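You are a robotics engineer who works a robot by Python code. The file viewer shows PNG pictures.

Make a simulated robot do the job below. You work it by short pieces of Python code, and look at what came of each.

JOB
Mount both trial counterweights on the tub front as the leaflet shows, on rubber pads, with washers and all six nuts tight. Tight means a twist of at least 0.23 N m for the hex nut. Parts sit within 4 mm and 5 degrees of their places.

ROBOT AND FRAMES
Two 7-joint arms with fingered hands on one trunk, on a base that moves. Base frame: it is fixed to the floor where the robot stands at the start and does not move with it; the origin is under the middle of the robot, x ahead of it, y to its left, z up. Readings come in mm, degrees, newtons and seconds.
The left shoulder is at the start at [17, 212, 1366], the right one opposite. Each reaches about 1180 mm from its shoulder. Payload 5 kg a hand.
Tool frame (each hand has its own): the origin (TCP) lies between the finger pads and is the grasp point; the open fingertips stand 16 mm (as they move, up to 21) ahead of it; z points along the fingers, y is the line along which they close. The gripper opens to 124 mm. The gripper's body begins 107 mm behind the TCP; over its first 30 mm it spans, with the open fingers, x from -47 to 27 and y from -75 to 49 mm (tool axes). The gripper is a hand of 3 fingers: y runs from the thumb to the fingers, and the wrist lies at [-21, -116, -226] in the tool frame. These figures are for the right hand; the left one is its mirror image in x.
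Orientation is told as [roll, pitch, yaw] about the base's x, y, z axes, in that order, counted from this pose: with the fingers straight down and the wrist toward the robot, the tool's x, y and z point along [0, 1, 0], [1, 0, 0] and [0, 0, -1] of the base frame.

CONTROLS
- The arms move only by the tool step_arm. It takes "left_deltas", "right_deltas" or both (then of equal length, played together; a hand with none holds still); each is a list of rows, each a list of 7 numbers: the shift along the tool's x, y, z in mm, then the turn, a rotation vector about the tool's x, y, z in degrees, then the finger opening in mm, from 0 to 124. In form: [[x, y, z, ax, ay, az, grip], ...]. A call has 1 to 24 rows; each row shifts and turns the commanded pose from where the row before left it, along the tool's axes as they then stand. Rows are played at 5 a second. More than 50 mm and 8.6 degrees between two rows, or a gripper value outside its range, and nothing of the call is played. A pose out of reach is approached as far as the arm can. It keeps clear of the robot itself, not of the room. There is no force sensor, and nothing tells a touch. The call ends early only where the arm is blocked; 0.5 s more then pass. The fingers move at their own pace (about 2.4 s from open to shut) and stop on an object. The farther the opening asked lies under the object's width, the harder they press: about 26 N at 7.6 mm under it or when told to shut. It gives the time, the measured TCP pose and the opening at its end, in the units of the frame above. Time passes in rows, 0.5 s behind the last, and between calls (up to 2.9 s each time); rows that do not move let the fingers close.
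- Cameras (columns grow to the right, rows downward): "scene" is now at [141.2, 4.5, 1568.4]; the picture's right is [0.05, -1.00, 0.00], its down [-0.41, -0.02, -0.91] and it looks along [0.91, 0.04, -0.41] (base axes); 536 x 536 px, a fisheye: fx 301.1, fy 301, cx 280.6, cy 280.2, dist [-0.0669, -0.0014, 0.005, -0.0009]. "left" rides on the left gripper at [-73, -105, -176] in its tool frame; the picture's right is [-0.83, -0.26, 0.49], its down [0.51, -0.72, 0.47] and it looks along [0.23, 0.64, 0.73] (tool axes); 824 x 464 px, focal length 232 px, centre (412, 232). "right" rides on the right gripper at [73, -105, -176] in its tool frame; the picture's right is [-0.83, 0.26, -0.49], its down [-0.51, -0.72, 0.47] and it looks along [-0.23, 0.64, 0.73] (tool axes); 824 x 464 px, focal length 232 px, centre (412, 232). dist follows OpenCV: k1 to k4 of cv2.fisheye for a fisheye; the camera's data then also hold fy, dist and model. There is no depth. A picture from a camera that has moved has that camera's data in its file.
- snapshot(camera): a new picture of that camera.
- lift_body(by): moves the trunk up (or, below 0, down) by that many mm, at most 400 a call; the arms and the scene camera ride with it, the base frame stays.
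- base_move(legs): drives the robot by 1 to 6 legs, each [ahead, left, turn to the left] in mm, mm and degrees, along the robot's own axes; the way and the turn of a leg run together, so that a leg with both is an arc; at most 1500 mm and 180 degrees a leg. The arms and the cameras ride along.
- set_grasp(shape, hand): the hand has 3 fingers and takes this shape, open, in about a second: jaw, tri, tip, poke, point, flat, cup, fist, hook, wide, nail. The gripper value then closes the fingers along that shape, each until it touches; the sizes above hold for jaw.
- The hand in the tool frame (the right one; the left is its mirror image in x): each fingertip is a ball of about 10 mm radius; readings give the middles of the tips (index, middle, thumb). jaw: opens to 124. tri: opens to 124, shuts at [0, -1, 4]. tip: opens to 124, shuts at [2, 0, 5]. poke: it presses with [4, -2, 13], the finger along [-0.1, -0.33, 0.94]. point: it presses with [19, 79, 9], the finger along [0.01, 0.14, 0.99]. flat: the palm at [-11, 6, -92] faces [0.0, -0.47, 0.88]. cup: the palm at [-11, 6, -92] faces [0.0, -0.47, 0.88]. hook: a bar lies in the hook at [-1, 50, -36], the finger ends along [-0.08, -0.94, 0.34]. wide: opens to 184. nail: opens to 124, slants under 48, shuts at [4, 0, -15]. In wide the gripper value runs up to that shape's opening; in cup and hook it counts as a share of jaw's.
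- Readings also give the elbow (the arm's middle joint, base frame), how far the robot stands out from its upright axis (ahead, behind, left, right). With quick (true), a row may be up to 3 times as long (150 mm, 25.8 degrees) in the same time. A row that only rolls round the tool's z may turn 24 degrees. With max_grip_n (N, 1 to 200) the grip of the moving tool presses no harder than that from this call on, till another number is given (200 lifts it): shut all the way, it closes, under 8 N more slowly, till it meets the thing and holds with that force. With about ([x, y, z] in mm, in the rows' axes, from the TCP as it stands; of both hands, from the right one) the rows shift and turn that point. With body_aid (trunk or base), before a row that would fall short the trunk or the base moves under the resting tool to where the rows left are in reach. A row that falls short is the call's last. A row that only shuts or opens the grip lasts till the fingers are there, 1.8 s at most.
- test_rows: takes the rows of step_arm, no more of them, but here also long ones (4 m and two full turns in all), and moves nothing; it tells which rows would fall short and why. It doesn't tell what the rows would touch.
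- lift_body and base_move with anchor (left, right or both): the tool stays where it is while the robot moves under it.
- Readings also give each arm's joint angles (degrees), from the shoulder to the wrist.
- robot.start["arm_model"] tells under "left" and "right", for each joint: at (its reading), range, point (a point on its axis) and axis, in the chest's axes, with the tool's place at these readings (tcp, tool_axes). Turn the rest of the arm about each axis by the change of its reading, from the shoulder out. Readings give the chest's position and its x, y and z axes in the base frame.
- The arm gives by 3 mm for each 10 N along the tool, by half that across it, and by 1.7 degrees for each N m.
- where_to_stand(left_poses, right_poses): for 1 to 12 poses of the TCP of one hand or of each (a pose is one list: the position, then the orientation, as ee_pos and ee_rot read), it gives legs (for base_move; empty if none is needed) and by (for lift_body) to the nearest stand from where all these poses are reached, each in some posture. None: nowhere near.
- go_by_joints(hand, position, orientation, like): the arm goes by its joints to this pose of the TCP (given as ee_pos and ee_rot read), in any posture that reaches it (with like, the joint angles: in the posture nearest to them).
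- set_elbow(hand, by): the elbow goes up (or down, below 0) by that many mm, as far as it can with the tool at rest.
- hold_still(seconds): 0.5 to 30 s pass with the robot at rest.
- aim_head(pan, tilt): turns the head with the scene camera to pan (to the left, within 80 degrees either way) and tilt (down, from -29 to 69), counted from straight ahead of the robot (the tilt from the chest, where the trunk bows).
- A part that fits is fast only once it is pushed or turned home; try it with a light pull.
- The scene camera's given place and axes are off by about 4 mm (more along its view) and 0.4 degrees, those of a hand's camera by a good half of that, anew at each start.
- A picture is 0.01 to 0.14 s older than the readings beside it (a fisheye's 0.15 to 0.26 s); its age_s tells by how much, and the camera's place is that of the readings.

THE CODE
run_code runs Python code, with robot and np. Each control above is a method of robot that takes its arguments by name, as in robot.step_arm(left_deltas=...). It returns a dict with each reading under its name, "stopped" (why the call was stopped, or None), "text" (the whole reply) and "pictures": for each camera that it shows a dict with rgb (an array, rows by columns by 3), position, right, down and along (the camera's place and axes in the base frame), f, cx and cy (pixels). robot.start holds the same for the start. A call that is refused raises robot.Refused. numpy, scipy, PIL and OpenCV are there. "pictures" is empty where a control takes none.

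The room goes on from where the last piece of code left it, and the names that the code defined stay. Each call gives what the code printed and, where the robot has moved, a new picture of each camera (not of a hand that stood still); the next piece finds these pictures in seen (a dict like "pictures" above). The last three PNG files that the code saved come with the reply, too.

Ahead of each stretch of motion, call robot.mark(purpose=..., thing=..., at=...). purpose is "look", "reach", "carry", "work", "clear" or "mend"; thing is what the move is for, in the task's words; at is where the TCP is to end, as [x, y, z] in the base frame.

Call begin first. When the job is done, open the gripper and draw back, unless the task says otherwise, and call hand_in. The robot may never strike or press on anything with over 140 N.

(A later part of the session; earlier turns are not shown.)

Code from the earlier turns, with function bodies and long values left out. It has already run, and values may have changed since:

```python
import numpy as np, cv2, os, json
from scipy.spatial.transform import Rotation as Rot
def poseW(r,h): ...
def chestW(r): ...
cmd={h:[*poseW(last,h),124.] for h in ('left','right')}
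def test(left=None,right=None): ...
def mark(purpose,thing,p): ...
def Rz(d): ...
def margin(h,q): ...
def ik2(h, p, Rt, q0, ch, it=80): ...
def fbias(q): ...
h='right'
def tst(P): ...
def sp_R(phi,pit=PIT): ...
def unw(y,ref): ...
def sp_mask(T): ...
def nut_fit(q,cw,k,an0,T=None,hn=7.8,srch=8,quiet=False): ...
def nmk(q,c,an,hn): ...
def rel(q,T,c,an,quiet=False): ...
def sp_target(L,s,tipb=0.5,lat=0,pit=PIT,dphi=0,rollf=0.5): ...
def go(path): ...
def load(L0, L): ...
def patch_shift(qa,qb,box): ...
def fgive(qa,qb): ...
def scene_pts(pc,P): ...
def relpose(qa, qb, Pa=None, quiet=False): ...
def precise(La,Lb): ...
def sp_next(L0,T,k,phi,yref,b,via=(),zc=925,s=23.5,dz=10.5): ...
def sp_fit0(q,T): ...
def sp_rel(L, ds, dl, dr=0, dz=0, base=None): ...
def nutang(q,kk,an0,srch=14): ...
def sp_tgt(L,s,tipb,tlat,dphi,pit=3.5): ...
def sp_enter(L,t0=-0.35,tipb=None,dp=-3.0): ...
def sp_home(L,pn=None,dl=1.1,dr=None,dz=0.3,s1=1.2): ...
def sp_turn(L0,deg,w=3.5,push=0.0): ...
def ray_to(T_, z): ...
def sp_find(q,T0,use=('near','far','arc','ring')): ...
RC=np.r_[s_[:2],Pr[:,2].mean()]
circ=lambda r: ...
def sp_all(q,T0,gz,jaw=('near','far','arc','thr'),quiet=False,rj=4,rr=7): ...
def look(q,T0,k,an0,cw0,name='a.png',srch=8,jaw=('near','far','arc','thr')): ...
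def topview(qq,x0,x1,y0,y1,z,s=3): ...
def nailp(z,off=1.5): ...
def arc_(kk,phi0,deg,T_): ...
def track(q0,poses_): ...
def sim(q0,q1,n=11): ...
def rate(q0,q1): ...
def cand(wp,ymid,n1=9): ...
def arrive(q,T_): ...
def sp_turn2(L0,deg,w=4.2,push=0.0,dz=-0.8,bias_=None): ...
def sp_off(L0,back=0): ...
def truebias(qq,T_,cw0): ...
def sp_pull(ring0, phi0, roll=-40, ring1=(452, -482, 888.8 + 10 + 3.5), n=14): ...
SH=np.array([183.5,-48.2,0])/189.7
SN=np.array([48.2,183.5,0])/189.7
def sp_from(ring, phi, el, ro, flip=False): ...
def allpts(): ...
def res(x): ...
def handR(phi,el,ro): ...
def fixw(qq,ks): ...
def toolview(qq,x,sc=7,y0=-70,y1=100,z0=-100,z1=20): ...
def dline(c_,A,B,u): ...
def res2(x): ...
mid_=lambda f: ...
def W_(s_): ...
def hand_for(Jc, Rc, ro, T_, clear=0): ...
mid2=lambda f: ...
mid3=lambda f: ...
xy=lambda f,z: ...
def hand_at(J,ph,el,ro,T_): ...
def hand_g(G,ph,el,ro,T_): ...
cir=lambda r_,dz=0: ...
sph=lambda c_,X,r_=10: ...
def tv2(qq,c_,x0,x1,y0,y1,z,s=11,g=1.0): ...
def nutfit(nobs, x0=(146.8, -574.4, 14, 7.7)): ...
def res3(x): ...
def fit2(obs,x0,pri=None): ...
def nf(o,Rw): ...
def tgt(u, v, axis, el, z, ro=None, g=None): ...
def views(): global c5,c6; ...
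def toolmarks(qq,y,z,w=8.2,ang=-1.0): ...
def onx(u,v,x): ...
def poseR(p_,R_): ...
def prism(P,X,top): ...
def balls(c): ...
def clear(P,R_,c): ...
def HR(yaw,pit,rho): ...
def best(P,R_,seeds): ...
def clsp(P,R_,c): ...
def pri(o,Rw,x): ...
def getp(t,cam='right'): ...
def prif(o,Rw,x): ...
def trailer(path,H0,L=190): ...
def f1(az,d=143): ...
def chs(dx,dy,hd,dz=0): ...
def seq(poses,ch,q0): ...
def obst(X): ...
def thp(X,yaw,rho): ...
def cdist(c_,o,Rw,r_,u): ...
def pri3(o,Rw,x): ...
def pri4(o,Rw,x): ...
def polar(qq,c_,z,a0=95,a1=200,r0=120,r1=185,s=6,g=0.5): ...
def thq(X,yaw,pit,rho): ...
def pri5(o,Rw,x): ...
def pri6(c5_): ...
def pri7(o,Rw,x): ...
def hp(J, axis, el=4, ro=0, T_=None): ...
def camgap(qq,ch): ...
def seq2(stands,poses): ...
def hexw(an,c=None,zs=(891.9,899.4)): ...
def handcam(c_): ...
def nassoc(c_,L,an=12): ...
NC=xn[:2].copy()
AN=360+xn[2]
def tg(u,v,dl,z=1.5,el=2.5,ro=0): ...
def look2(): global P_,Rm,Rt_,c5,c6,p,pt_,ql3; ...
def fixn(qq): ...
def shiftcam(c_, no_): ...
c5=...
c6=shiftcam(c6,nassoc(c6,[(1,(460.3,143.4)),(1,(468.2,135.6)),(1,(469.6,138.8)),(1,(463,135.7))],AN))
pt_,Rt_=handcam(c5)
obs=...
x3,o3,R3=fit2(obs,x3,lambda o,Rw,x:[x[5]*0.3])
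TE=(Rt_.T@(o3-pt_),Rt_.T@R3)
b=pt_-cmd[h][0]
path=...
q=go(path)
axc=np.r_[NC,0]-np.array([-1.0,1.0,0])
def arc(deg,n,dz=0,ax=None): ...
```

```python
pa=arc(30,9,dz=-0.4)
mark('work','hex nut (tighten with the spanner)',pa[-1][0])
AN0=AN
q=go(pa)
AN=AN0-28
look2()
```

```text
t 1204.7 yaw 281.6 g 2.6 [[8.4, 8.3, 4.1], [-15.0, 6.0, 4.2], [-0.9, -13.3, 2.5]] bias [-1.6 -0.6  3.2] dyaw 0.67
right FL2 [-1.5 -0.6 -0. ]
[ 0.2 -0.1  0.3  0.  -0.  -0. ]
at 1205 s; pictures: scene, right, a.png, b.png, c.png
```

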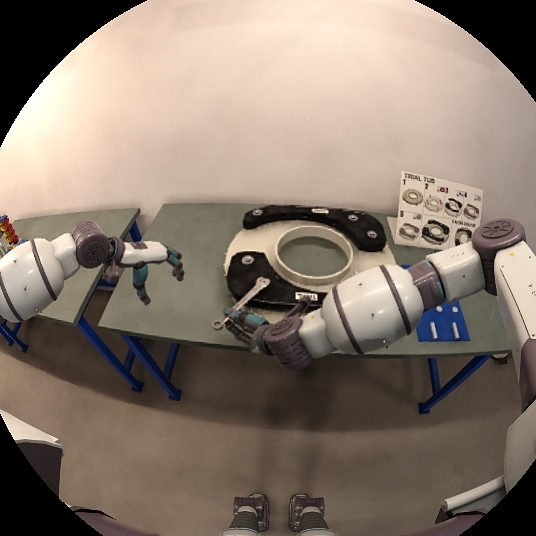

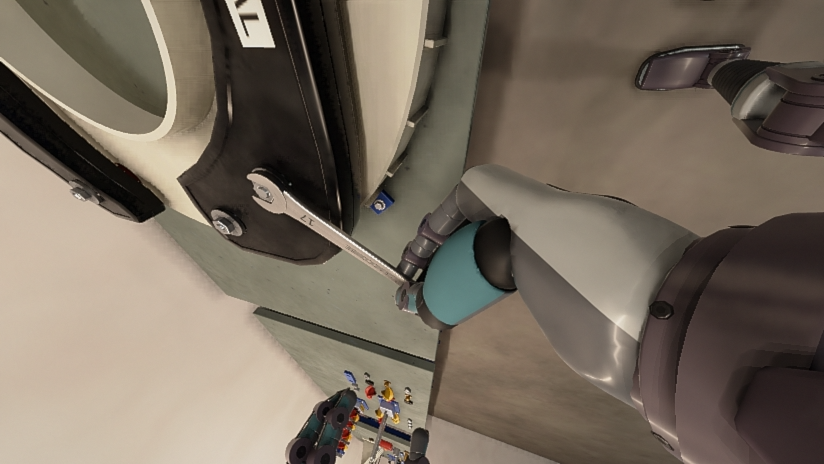

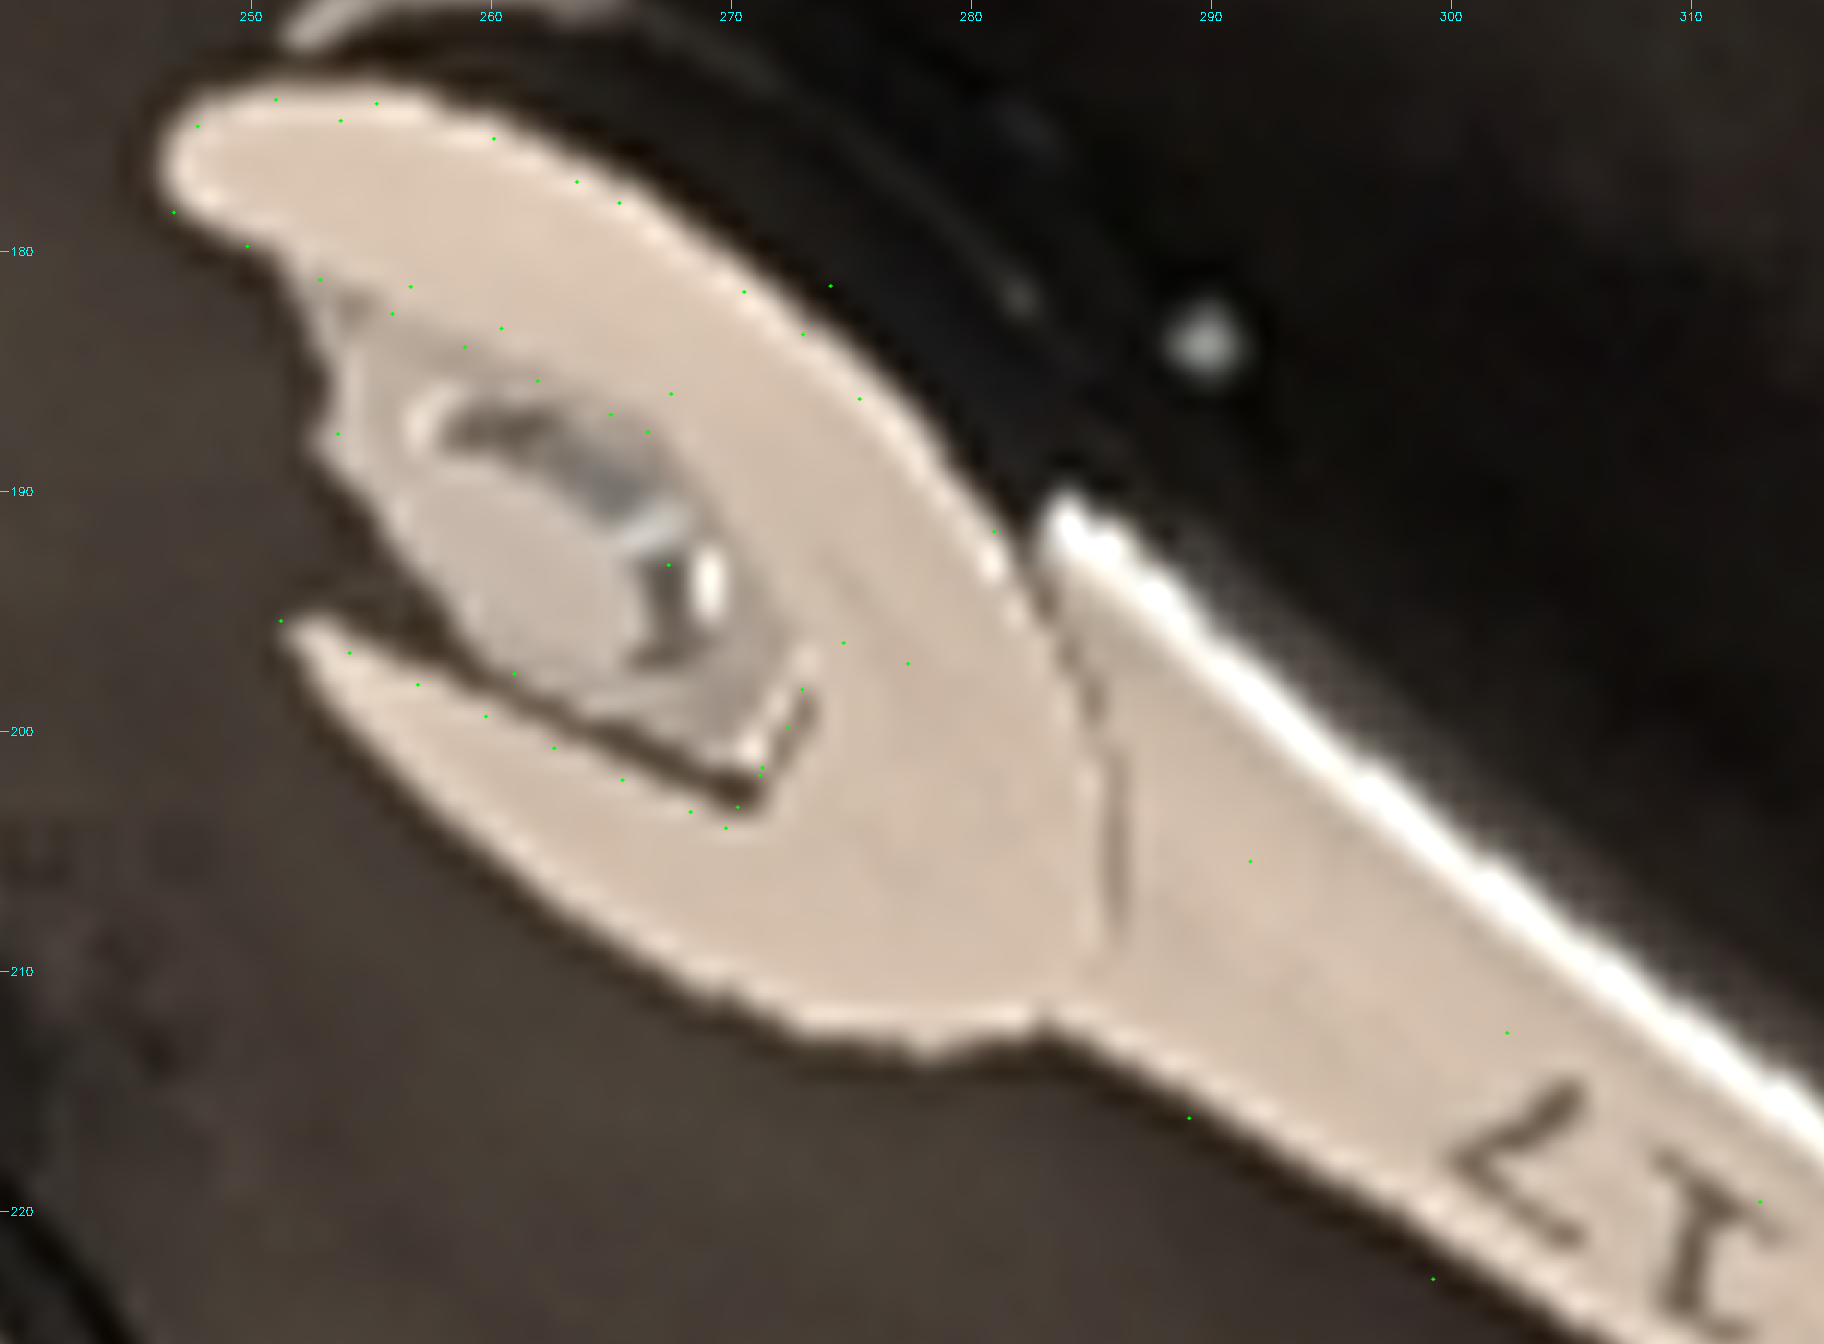

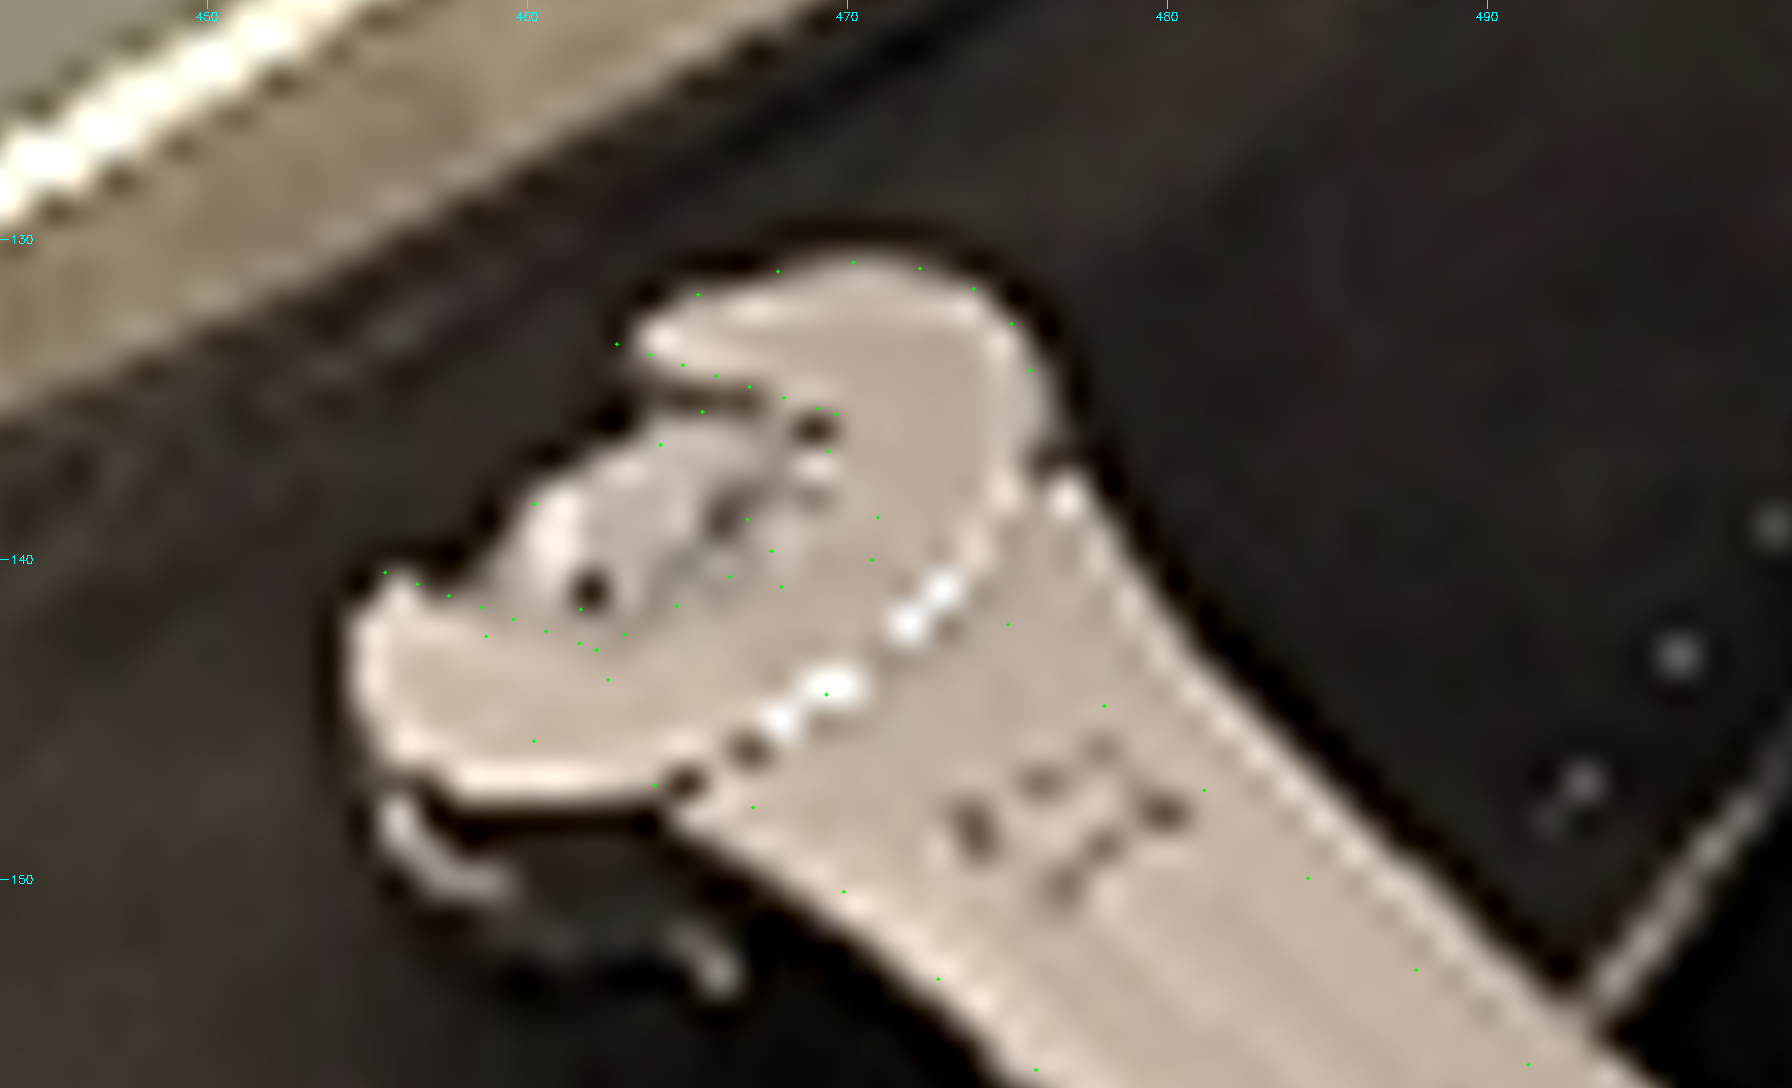

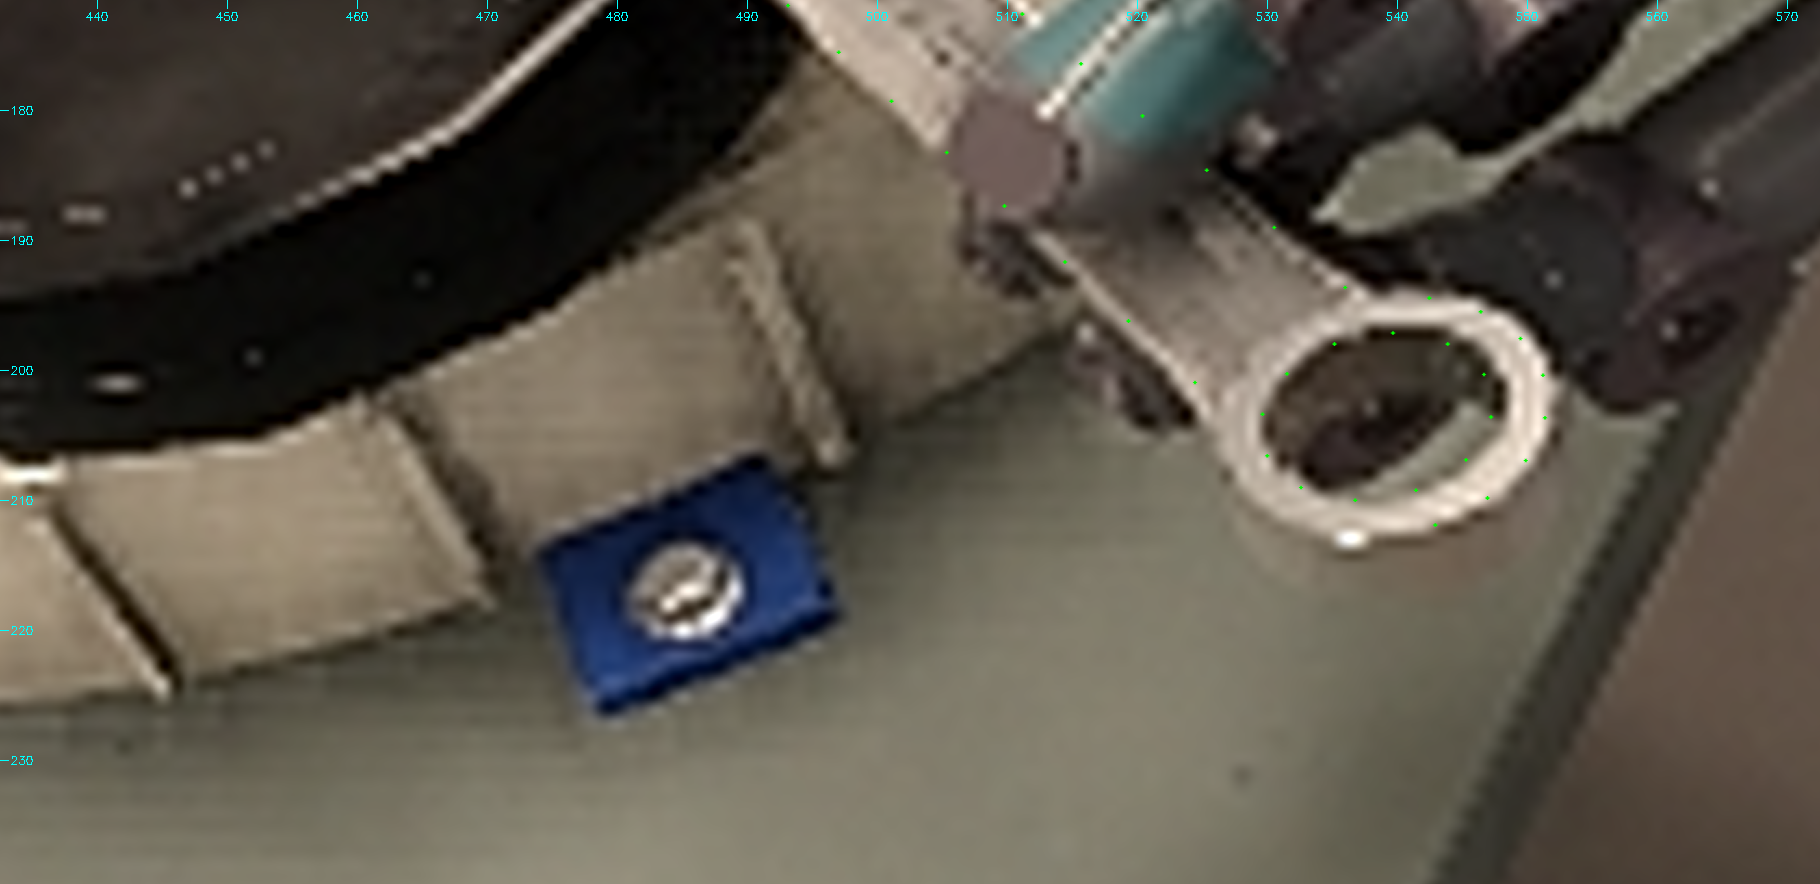

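```python
pa=arc(28,9,dz=-1.0)
test(right=pa)
mark('work','hex nut (tighten with the spanner)',pa[-1][0])
q=go(pa)
AN=AN0-55
look2()
```

```text
9 rows: every row is in reach
right fingertips at the last pose, as now bent (base frame): [[908.0, -399.0, 889.0], [887.0, -391.0, 889.0], [898.0, -395.0, 909.0]]
t 1207.0 yaw 253.6 g 4.8 [[7.7, 6.6, 3.6], [-15.6, 5.9, 4.4], [0.0, -12.5, 2.0]] bias [-0.9  0.5  1.4] dyaw -0.62
right FL2 [-3.1 -1.  -0. ]
[ 0.3  0.2  0.7  0.  -0.1  0. ]
at 1207 s; pictures: scene, right, a.png, b.png, c.png
```

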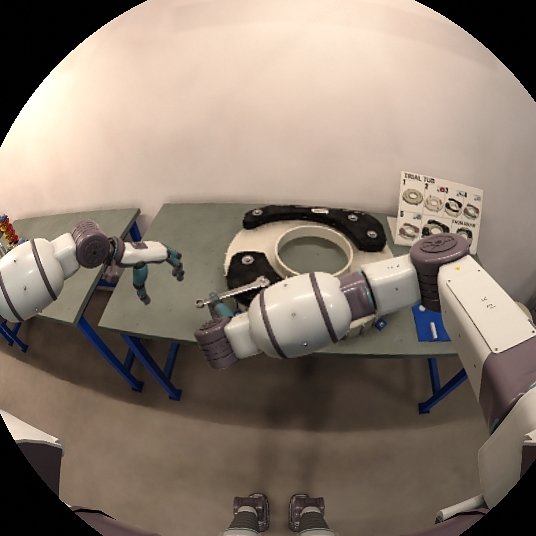

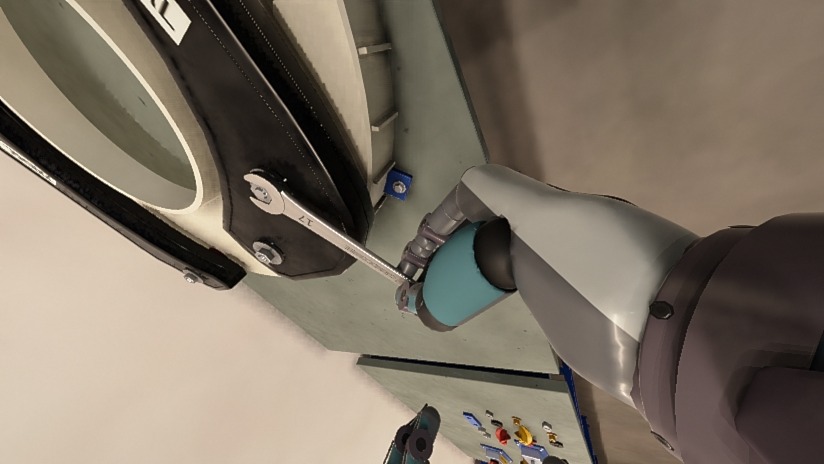

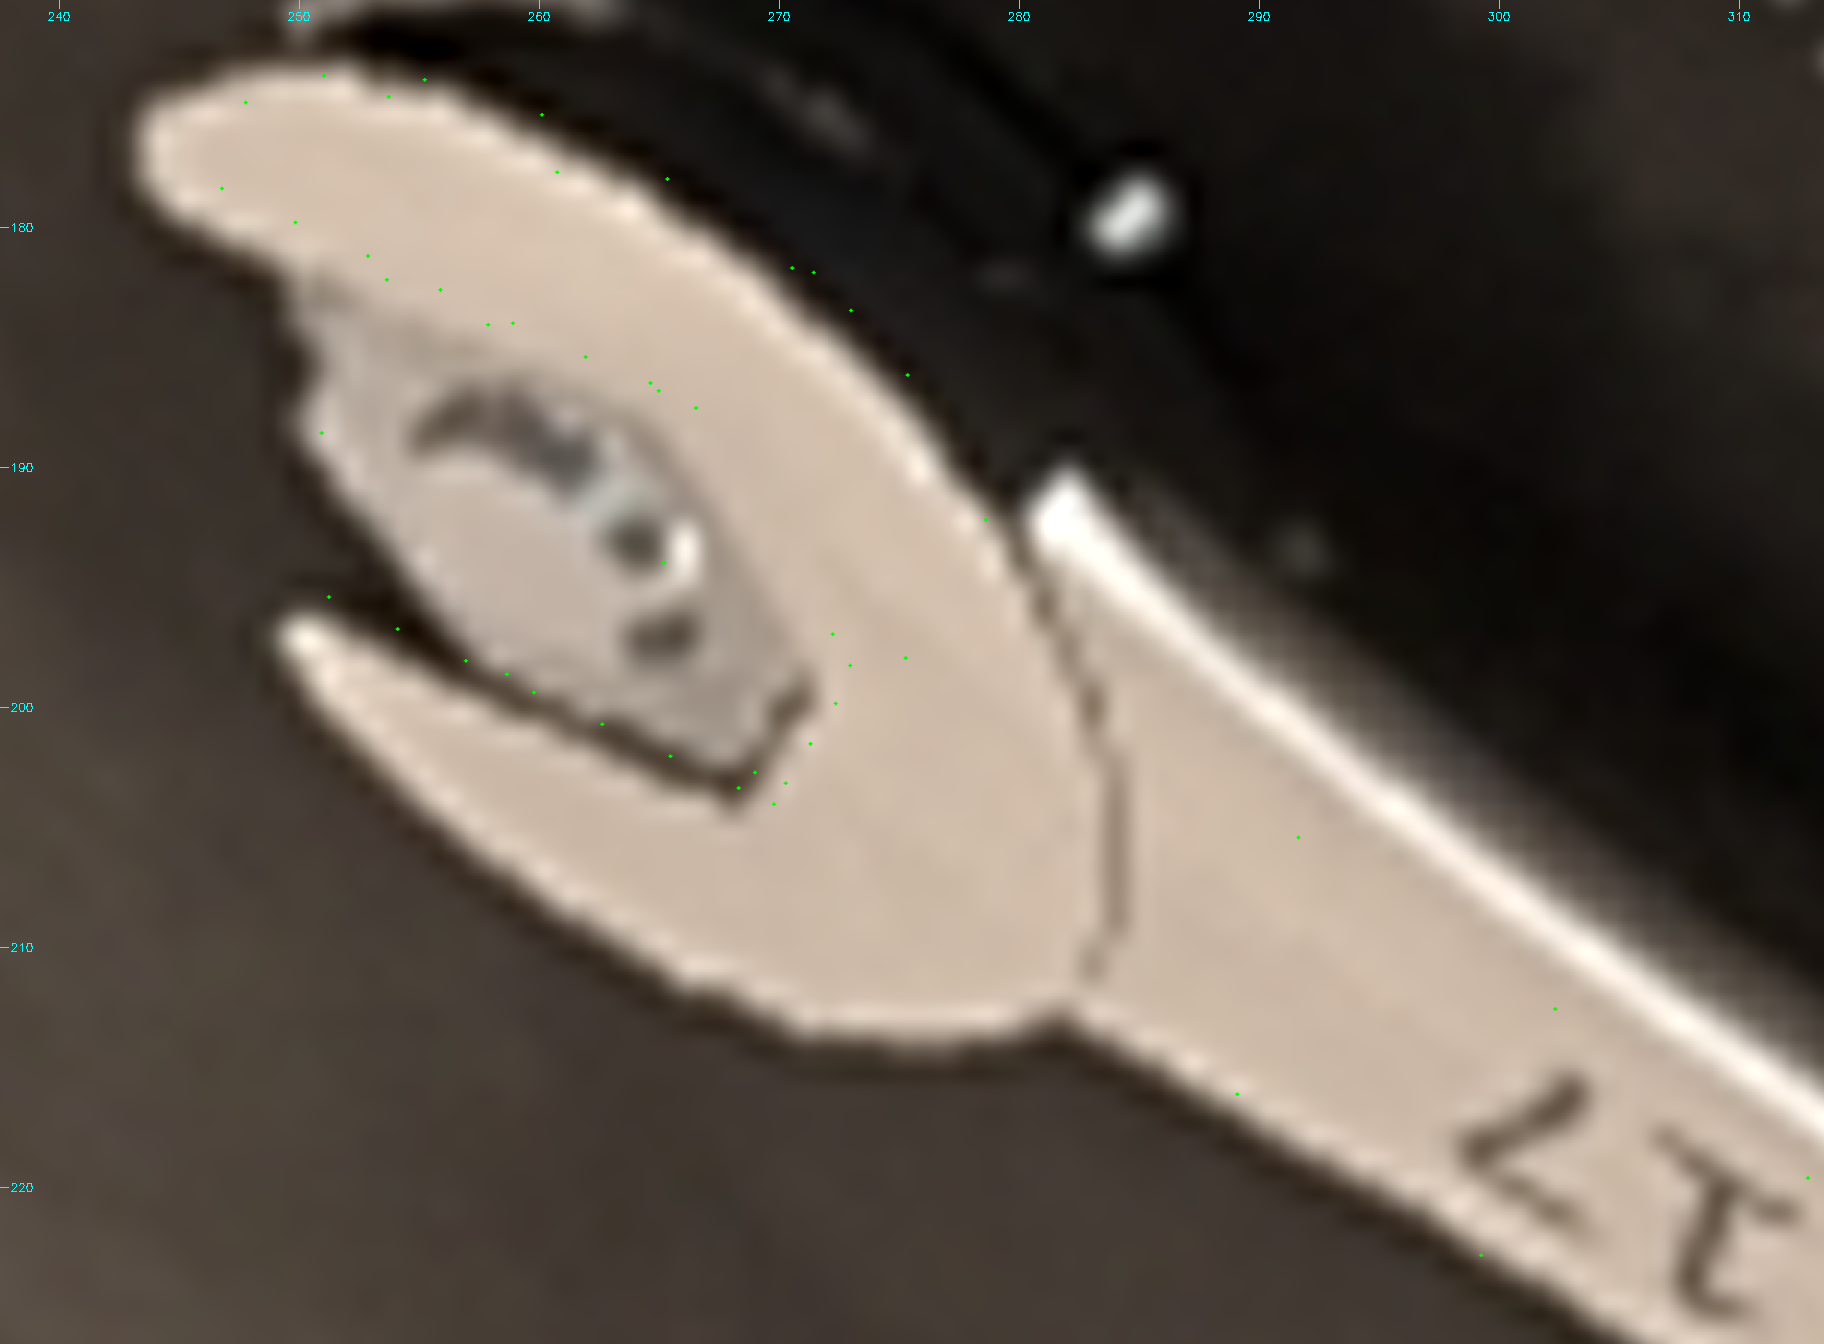

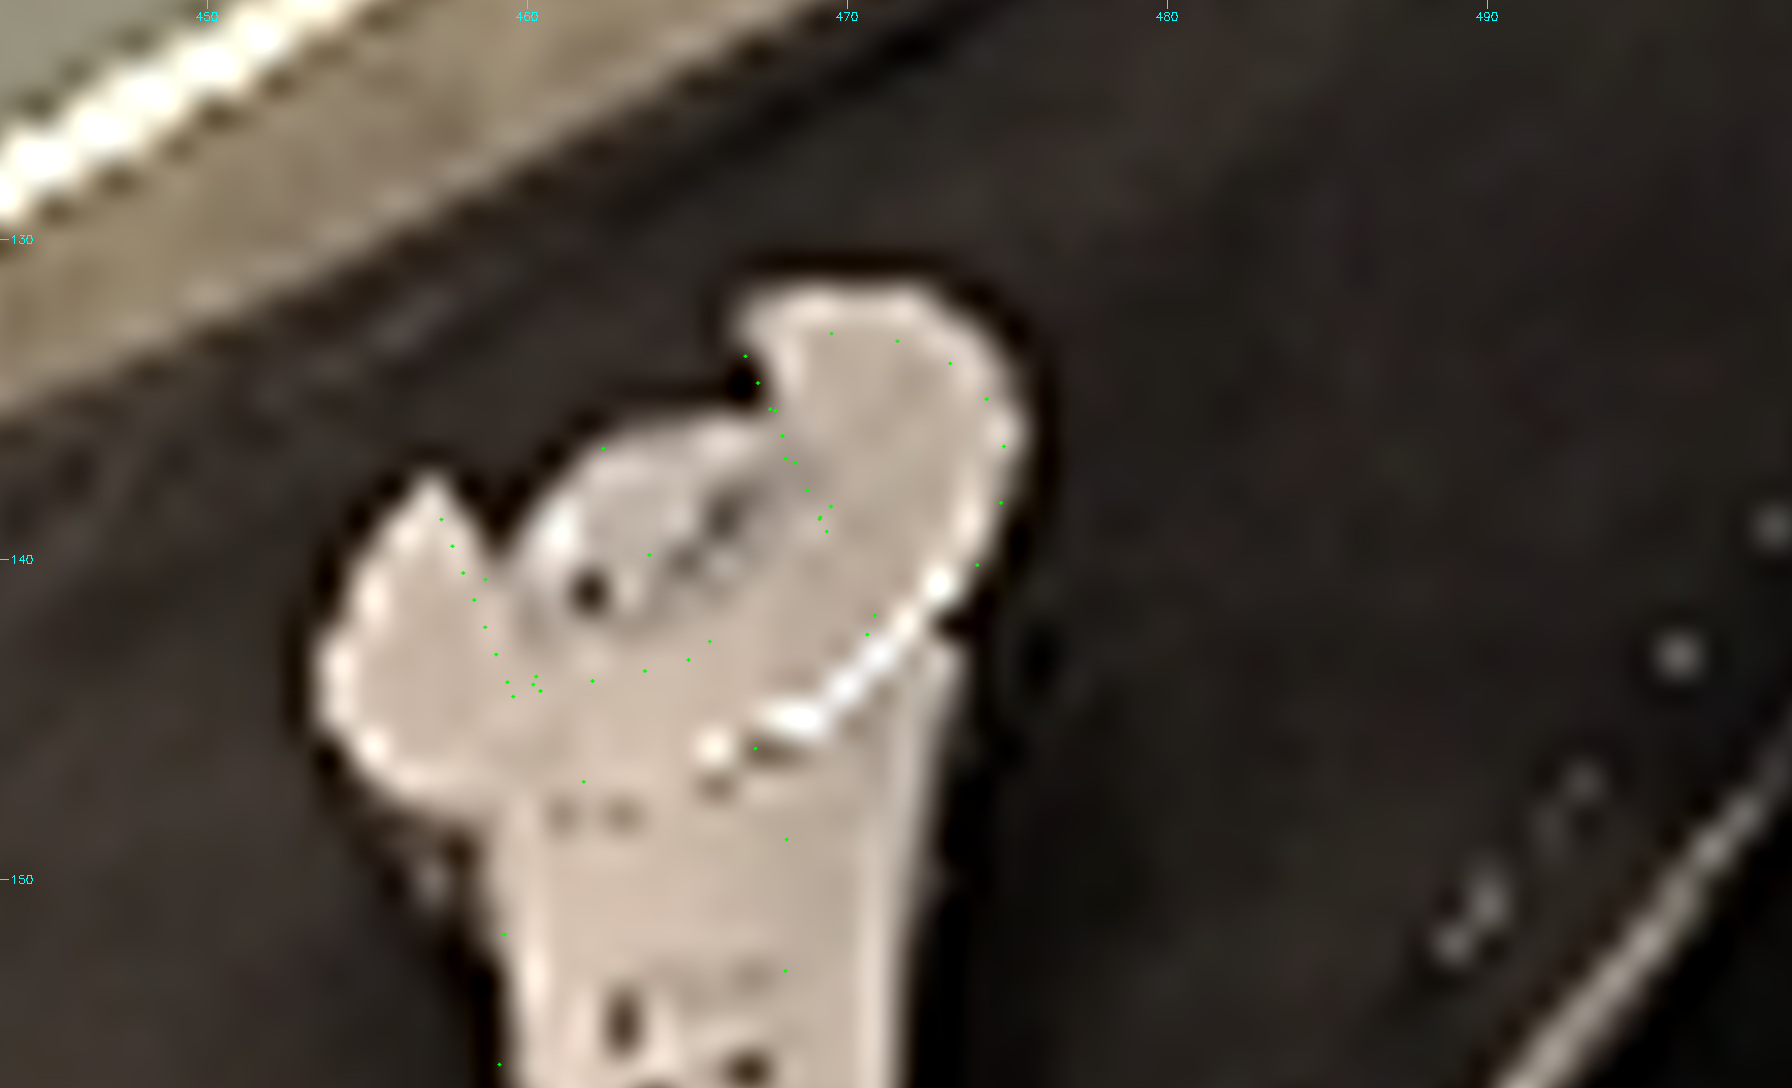

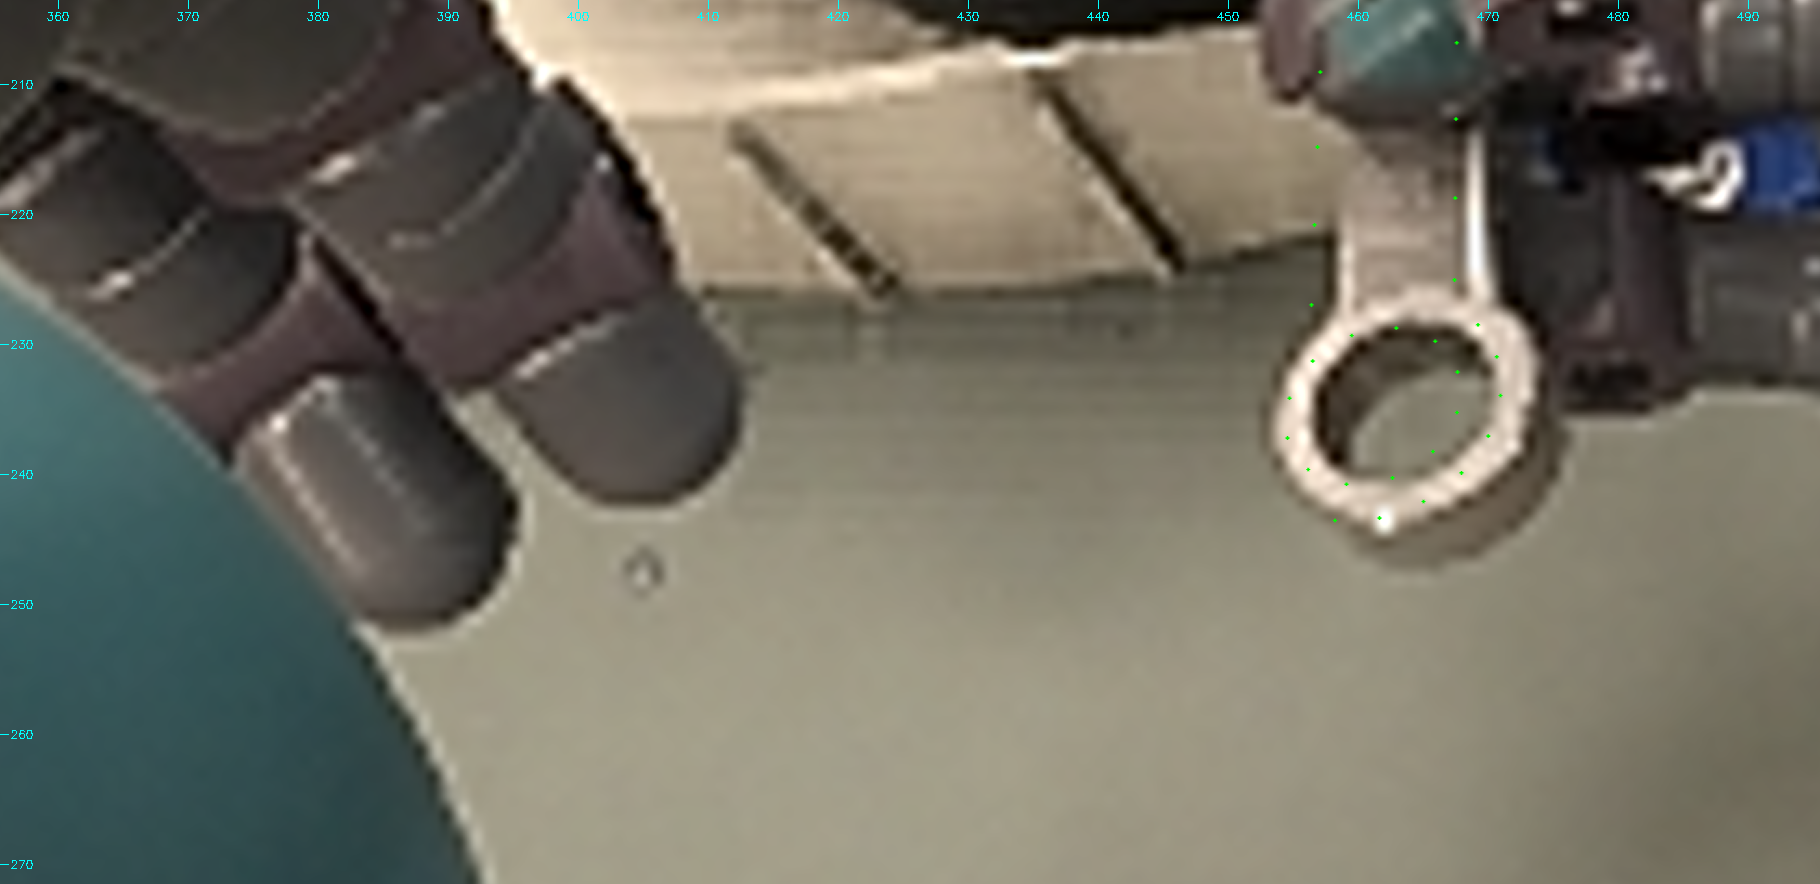

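```python
print('RC',RC,'SH',SH,'SN',SN)
np.set_printoptions(precision=3,suppress=True)
print(TE[0],TE[1],cmd[h][0],cmd[h][1])
print(q['read']['right_joints'] if 'right_joints' in q['read'] else list(q['read'].keys()))
Rw_=Rt_@TE[1]; print('jaw axis',np.degrees(np.arctan2(Rw_[1,0],Rw_[0,0]))%360,'origin',pt_+Rt_@TE[0])
t=test(right=arc(10,4))
```

```text
RC [-183.5   48.2    1.5] SH [ 1.  -0.3  0. ] SN [0.3 1.  0. ]
[145.237   9.452   9.188] [[ 0.957 -0.269  0.112]
 [ 0.085 -0.108 -0.991]
 [ 0.278  0.957 -0.08 ]] [  69.345 -451.023  895.457] [[ 0.48  -0.033  0.877]
 [-0.874 -0.111  0.474]
 [ 0.082 -0.993 -0.082]]
['stopped', 'text', 't', 'left_ee_pos', 'left_ee_rot', 'left_grip_width', 'left_shape', 'left_fingertips', 'left_joint angles', 'left_elbow', 'right_ee_pos', 'right_ee_rot', 'right_grip_width', 'right_shape', 'right_fingertips', 'right_joint angles', 'right_elbow', "right joints allow a turn about the tool's z of", 'trunk travel left (down, up)', 'robot x, y, heading', 'stands out', 'chest position', 'chest axes', 'head pan, tilt']
jaw axis 314.6224304378609 origin [ 146.581 -573.628  898.969]
4 rows: every row is in reach
right fingertips at the last pose, as now bent (base frame): [[918.0, -377.0, 890.0], [897.0, -365.0, 889.0], [909.0, -373.0, 909.0]]
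at 1207 s; pictures: scene
```

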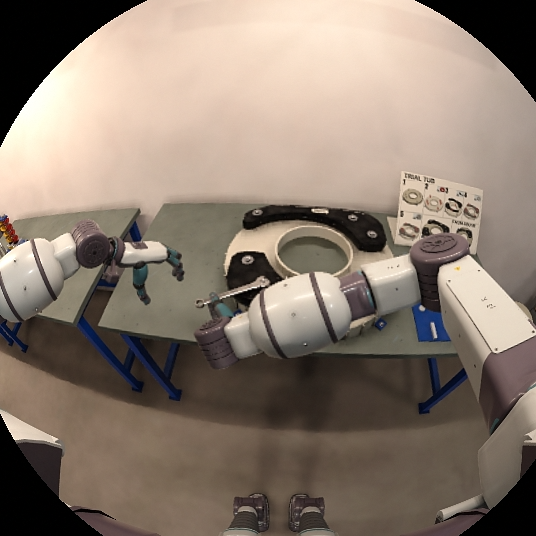

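```python
np.set_printoptions(precision=1,suppress=True)
rd=q['read']; qj=np.array(rd['right_joint angles']); print(qj, margin(h,qj)); 
ch=chestW(rd); print('camgap',camgap(qj,ch))
# shaft frame in tool
Ssh=TE[1]@np.stack([SH,SN,[0,0,1]],1); print(Ssh.round(3).tolist())
def shaftpt(al): return TE[0]+TE[1]@(-SH*al+np.array([0,0,-3.0]))
print(shaftpt(147),shaftpt(120),shaftpt(33))
def putpose(X,roll,al=120,phi=-90,el=0):
    # shaft centre at 'along' al lies at X; roll: 0 flat, >0 tips the far edge down
    Rs=sp_R(phi,el)@Rot.from_rotvec([-roll,0,0],degrees=True).as_matrix(); Rh=Rs@Ssh.T
    return np.array(X,float)-Rh@shaftpt(al),Rh
for ro_ in (0,25,45):
    P,R_=putpose([78,-1128,804],ro_); print(ro_,P,R_[:,2].round(2).tolist(),[round((P+R_@np.array(X))[2]-r_,1) for X,r_ in balls(4)][:7])
ext=arc(10,4)
qq=qj.copy()
for P,R_,g in ext:
    qq,e=ik2(h,P,R_,qq,ch); print(qq,margin(h,qq).min().round(1),round(camgap(qq,ch)),round(e,1),clear(P,R_,4))
for X,ro_ in (([70,-600,950],0),([70,-850,950],0),([75,-1128,950],0),([75,-1128,870],0),([75,-1128,830],25),([75,-1128,804],45)):
    P,R_=putpose(X,ro_); qq,e=ik2(h,P,R_,qq,ch); print(X,ro_,qq,margin(h,qq).min().round(1),round(camgap(qq,ch)),round(e,1),clear(P,R_,4))
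```

```text
[  79.2   13.5 -112.9  104.4   10.6  -69.3  -87.1] [ 90.8  36.5  34.1  39.6 153.4  45.7  84.9]
camgap 84.09348894057278
[[0.994, -0.017, 0.112], [0.11, -0.082, -0.991], [0.026, 0.997, -0.08]]
[-1.2 -3.7  5.6] [25.6 -0.8  6.3] [112.1   8.8   8.6]
0 [   72.1 -1102.4   800.9] [1.0, -0.03, -0.08] [np.float64(780.1), np.float64(768.7), np.float64(759.4), np.float64(749.6), np.float64(749.0), np.float64(746.3), np.float64(757.8)]
25 [   71.3 -1102.4   803.7] [0.87, -0.03, -0.49] [np.float64(782.5), np.float64(777.2), np.float64(773.8), np.float64(769.9), np.float64(779.0), np.float64(786.0), np.float64(809.3)]
45 [   71.6 -1102.4   806. ] [0.65, -0.03, -0.76] [np.float64(786.0), np.float64(786.2), np.float64(788.0), np.float64(789.3), np.float64(805.0), np.float64(818.4), np.float64(847.8)]
[  69.4   15.5 -101.7  103.4    7.3  -72.3  -97.4] 38.5 84 0.0 (np.float64(41.807812515421325), 0)
[  64.4   14.3  -95.8  101.4    5.3  -75.3 -100.9] 37.3 83 0.0 (np.float64(39.4118376816808), 0)
[  61.6   12.6  -92.2   99.2    3.8  -77.7 -102.1] 35.6 81 0.0 (np.float64(36.577740625698134), 0)
[  60.    11.7  -90.1   98.     2.8  -78.9 -103. ] 34.7 80 0.0 (np.float64(34.9993256389249), 0)
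[70, -600, 950] 0 [  58.2   18.7  -86.   111.1    1.6 -100.9  -94.8] 14.1 46 0.0 (np.float64(38.449898530000645), 8)
[70, -850, 950] 0 [ 54.8  50.6 -83.5 127.5   1.9 -85.2 -95.7] 16.5 68 0.0 (np.float64(51.931472372241615), 10)
[75, -1128, 950] 0 [ 50.   82.3 -80.2 123.8   2.9 -49.9 -94.6] 20.2 102 0.0 (np.float64(109.54745303342315), 12)
[75, -1128, 870] 0 [ 43.5  76.5 -80.  116.1  -6.  -47.9 -88.7] 27.9 102 0.0 (np.float64(29.547453033423153), 12)
[75, -1128, 830] 25 [  54.4   74.2  -82.2  111.9   37.5  -53.1 -120.9] 32.1 105 0.0 (np.float64(13.228917267940574), 10)
[75, -1128, 804] 45 [  63.2   68.6  -85.6  102.5   63.1  -65.8 -138.7] 33.3 106 0.0 (np.float64(3.7123613957298858), 7)
at 1207 s; pictures: none, as the robot has not moved
```

```python
pa=arc(11,5,dz=0.5)
mark('work','hex nut (tighten with the spanner)',pa[-1][0])
q=go(pa)
AN=AN0-65
look2()
Rw_=Rt_@TE[1]; print('jaw axis',np.degrees(np.arctan2(Rw_[1,0],Rw_[0,0]))%360,'origin',pt_+Rt_@TE[0])
```

```text
t 1208.5 yaw 242.6 g 4.9 [[7.7, 6.6, 3.6], [-15.6, 5.9, 4.4], [0.0, -12.5, 2.0]] bias [0.4 0.7 1.9] dyaw -1.47
right FL2 [-1.5 -0.4 -0. ]
[ 0.1  0.2  0.3  0.  -0.1  0. ]
jaw axis 303.53812497488184 origin [ 147.8 -573.5  899.6]
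at 1208 s; pictures: scene, right, a.png, b.png, c.png
```

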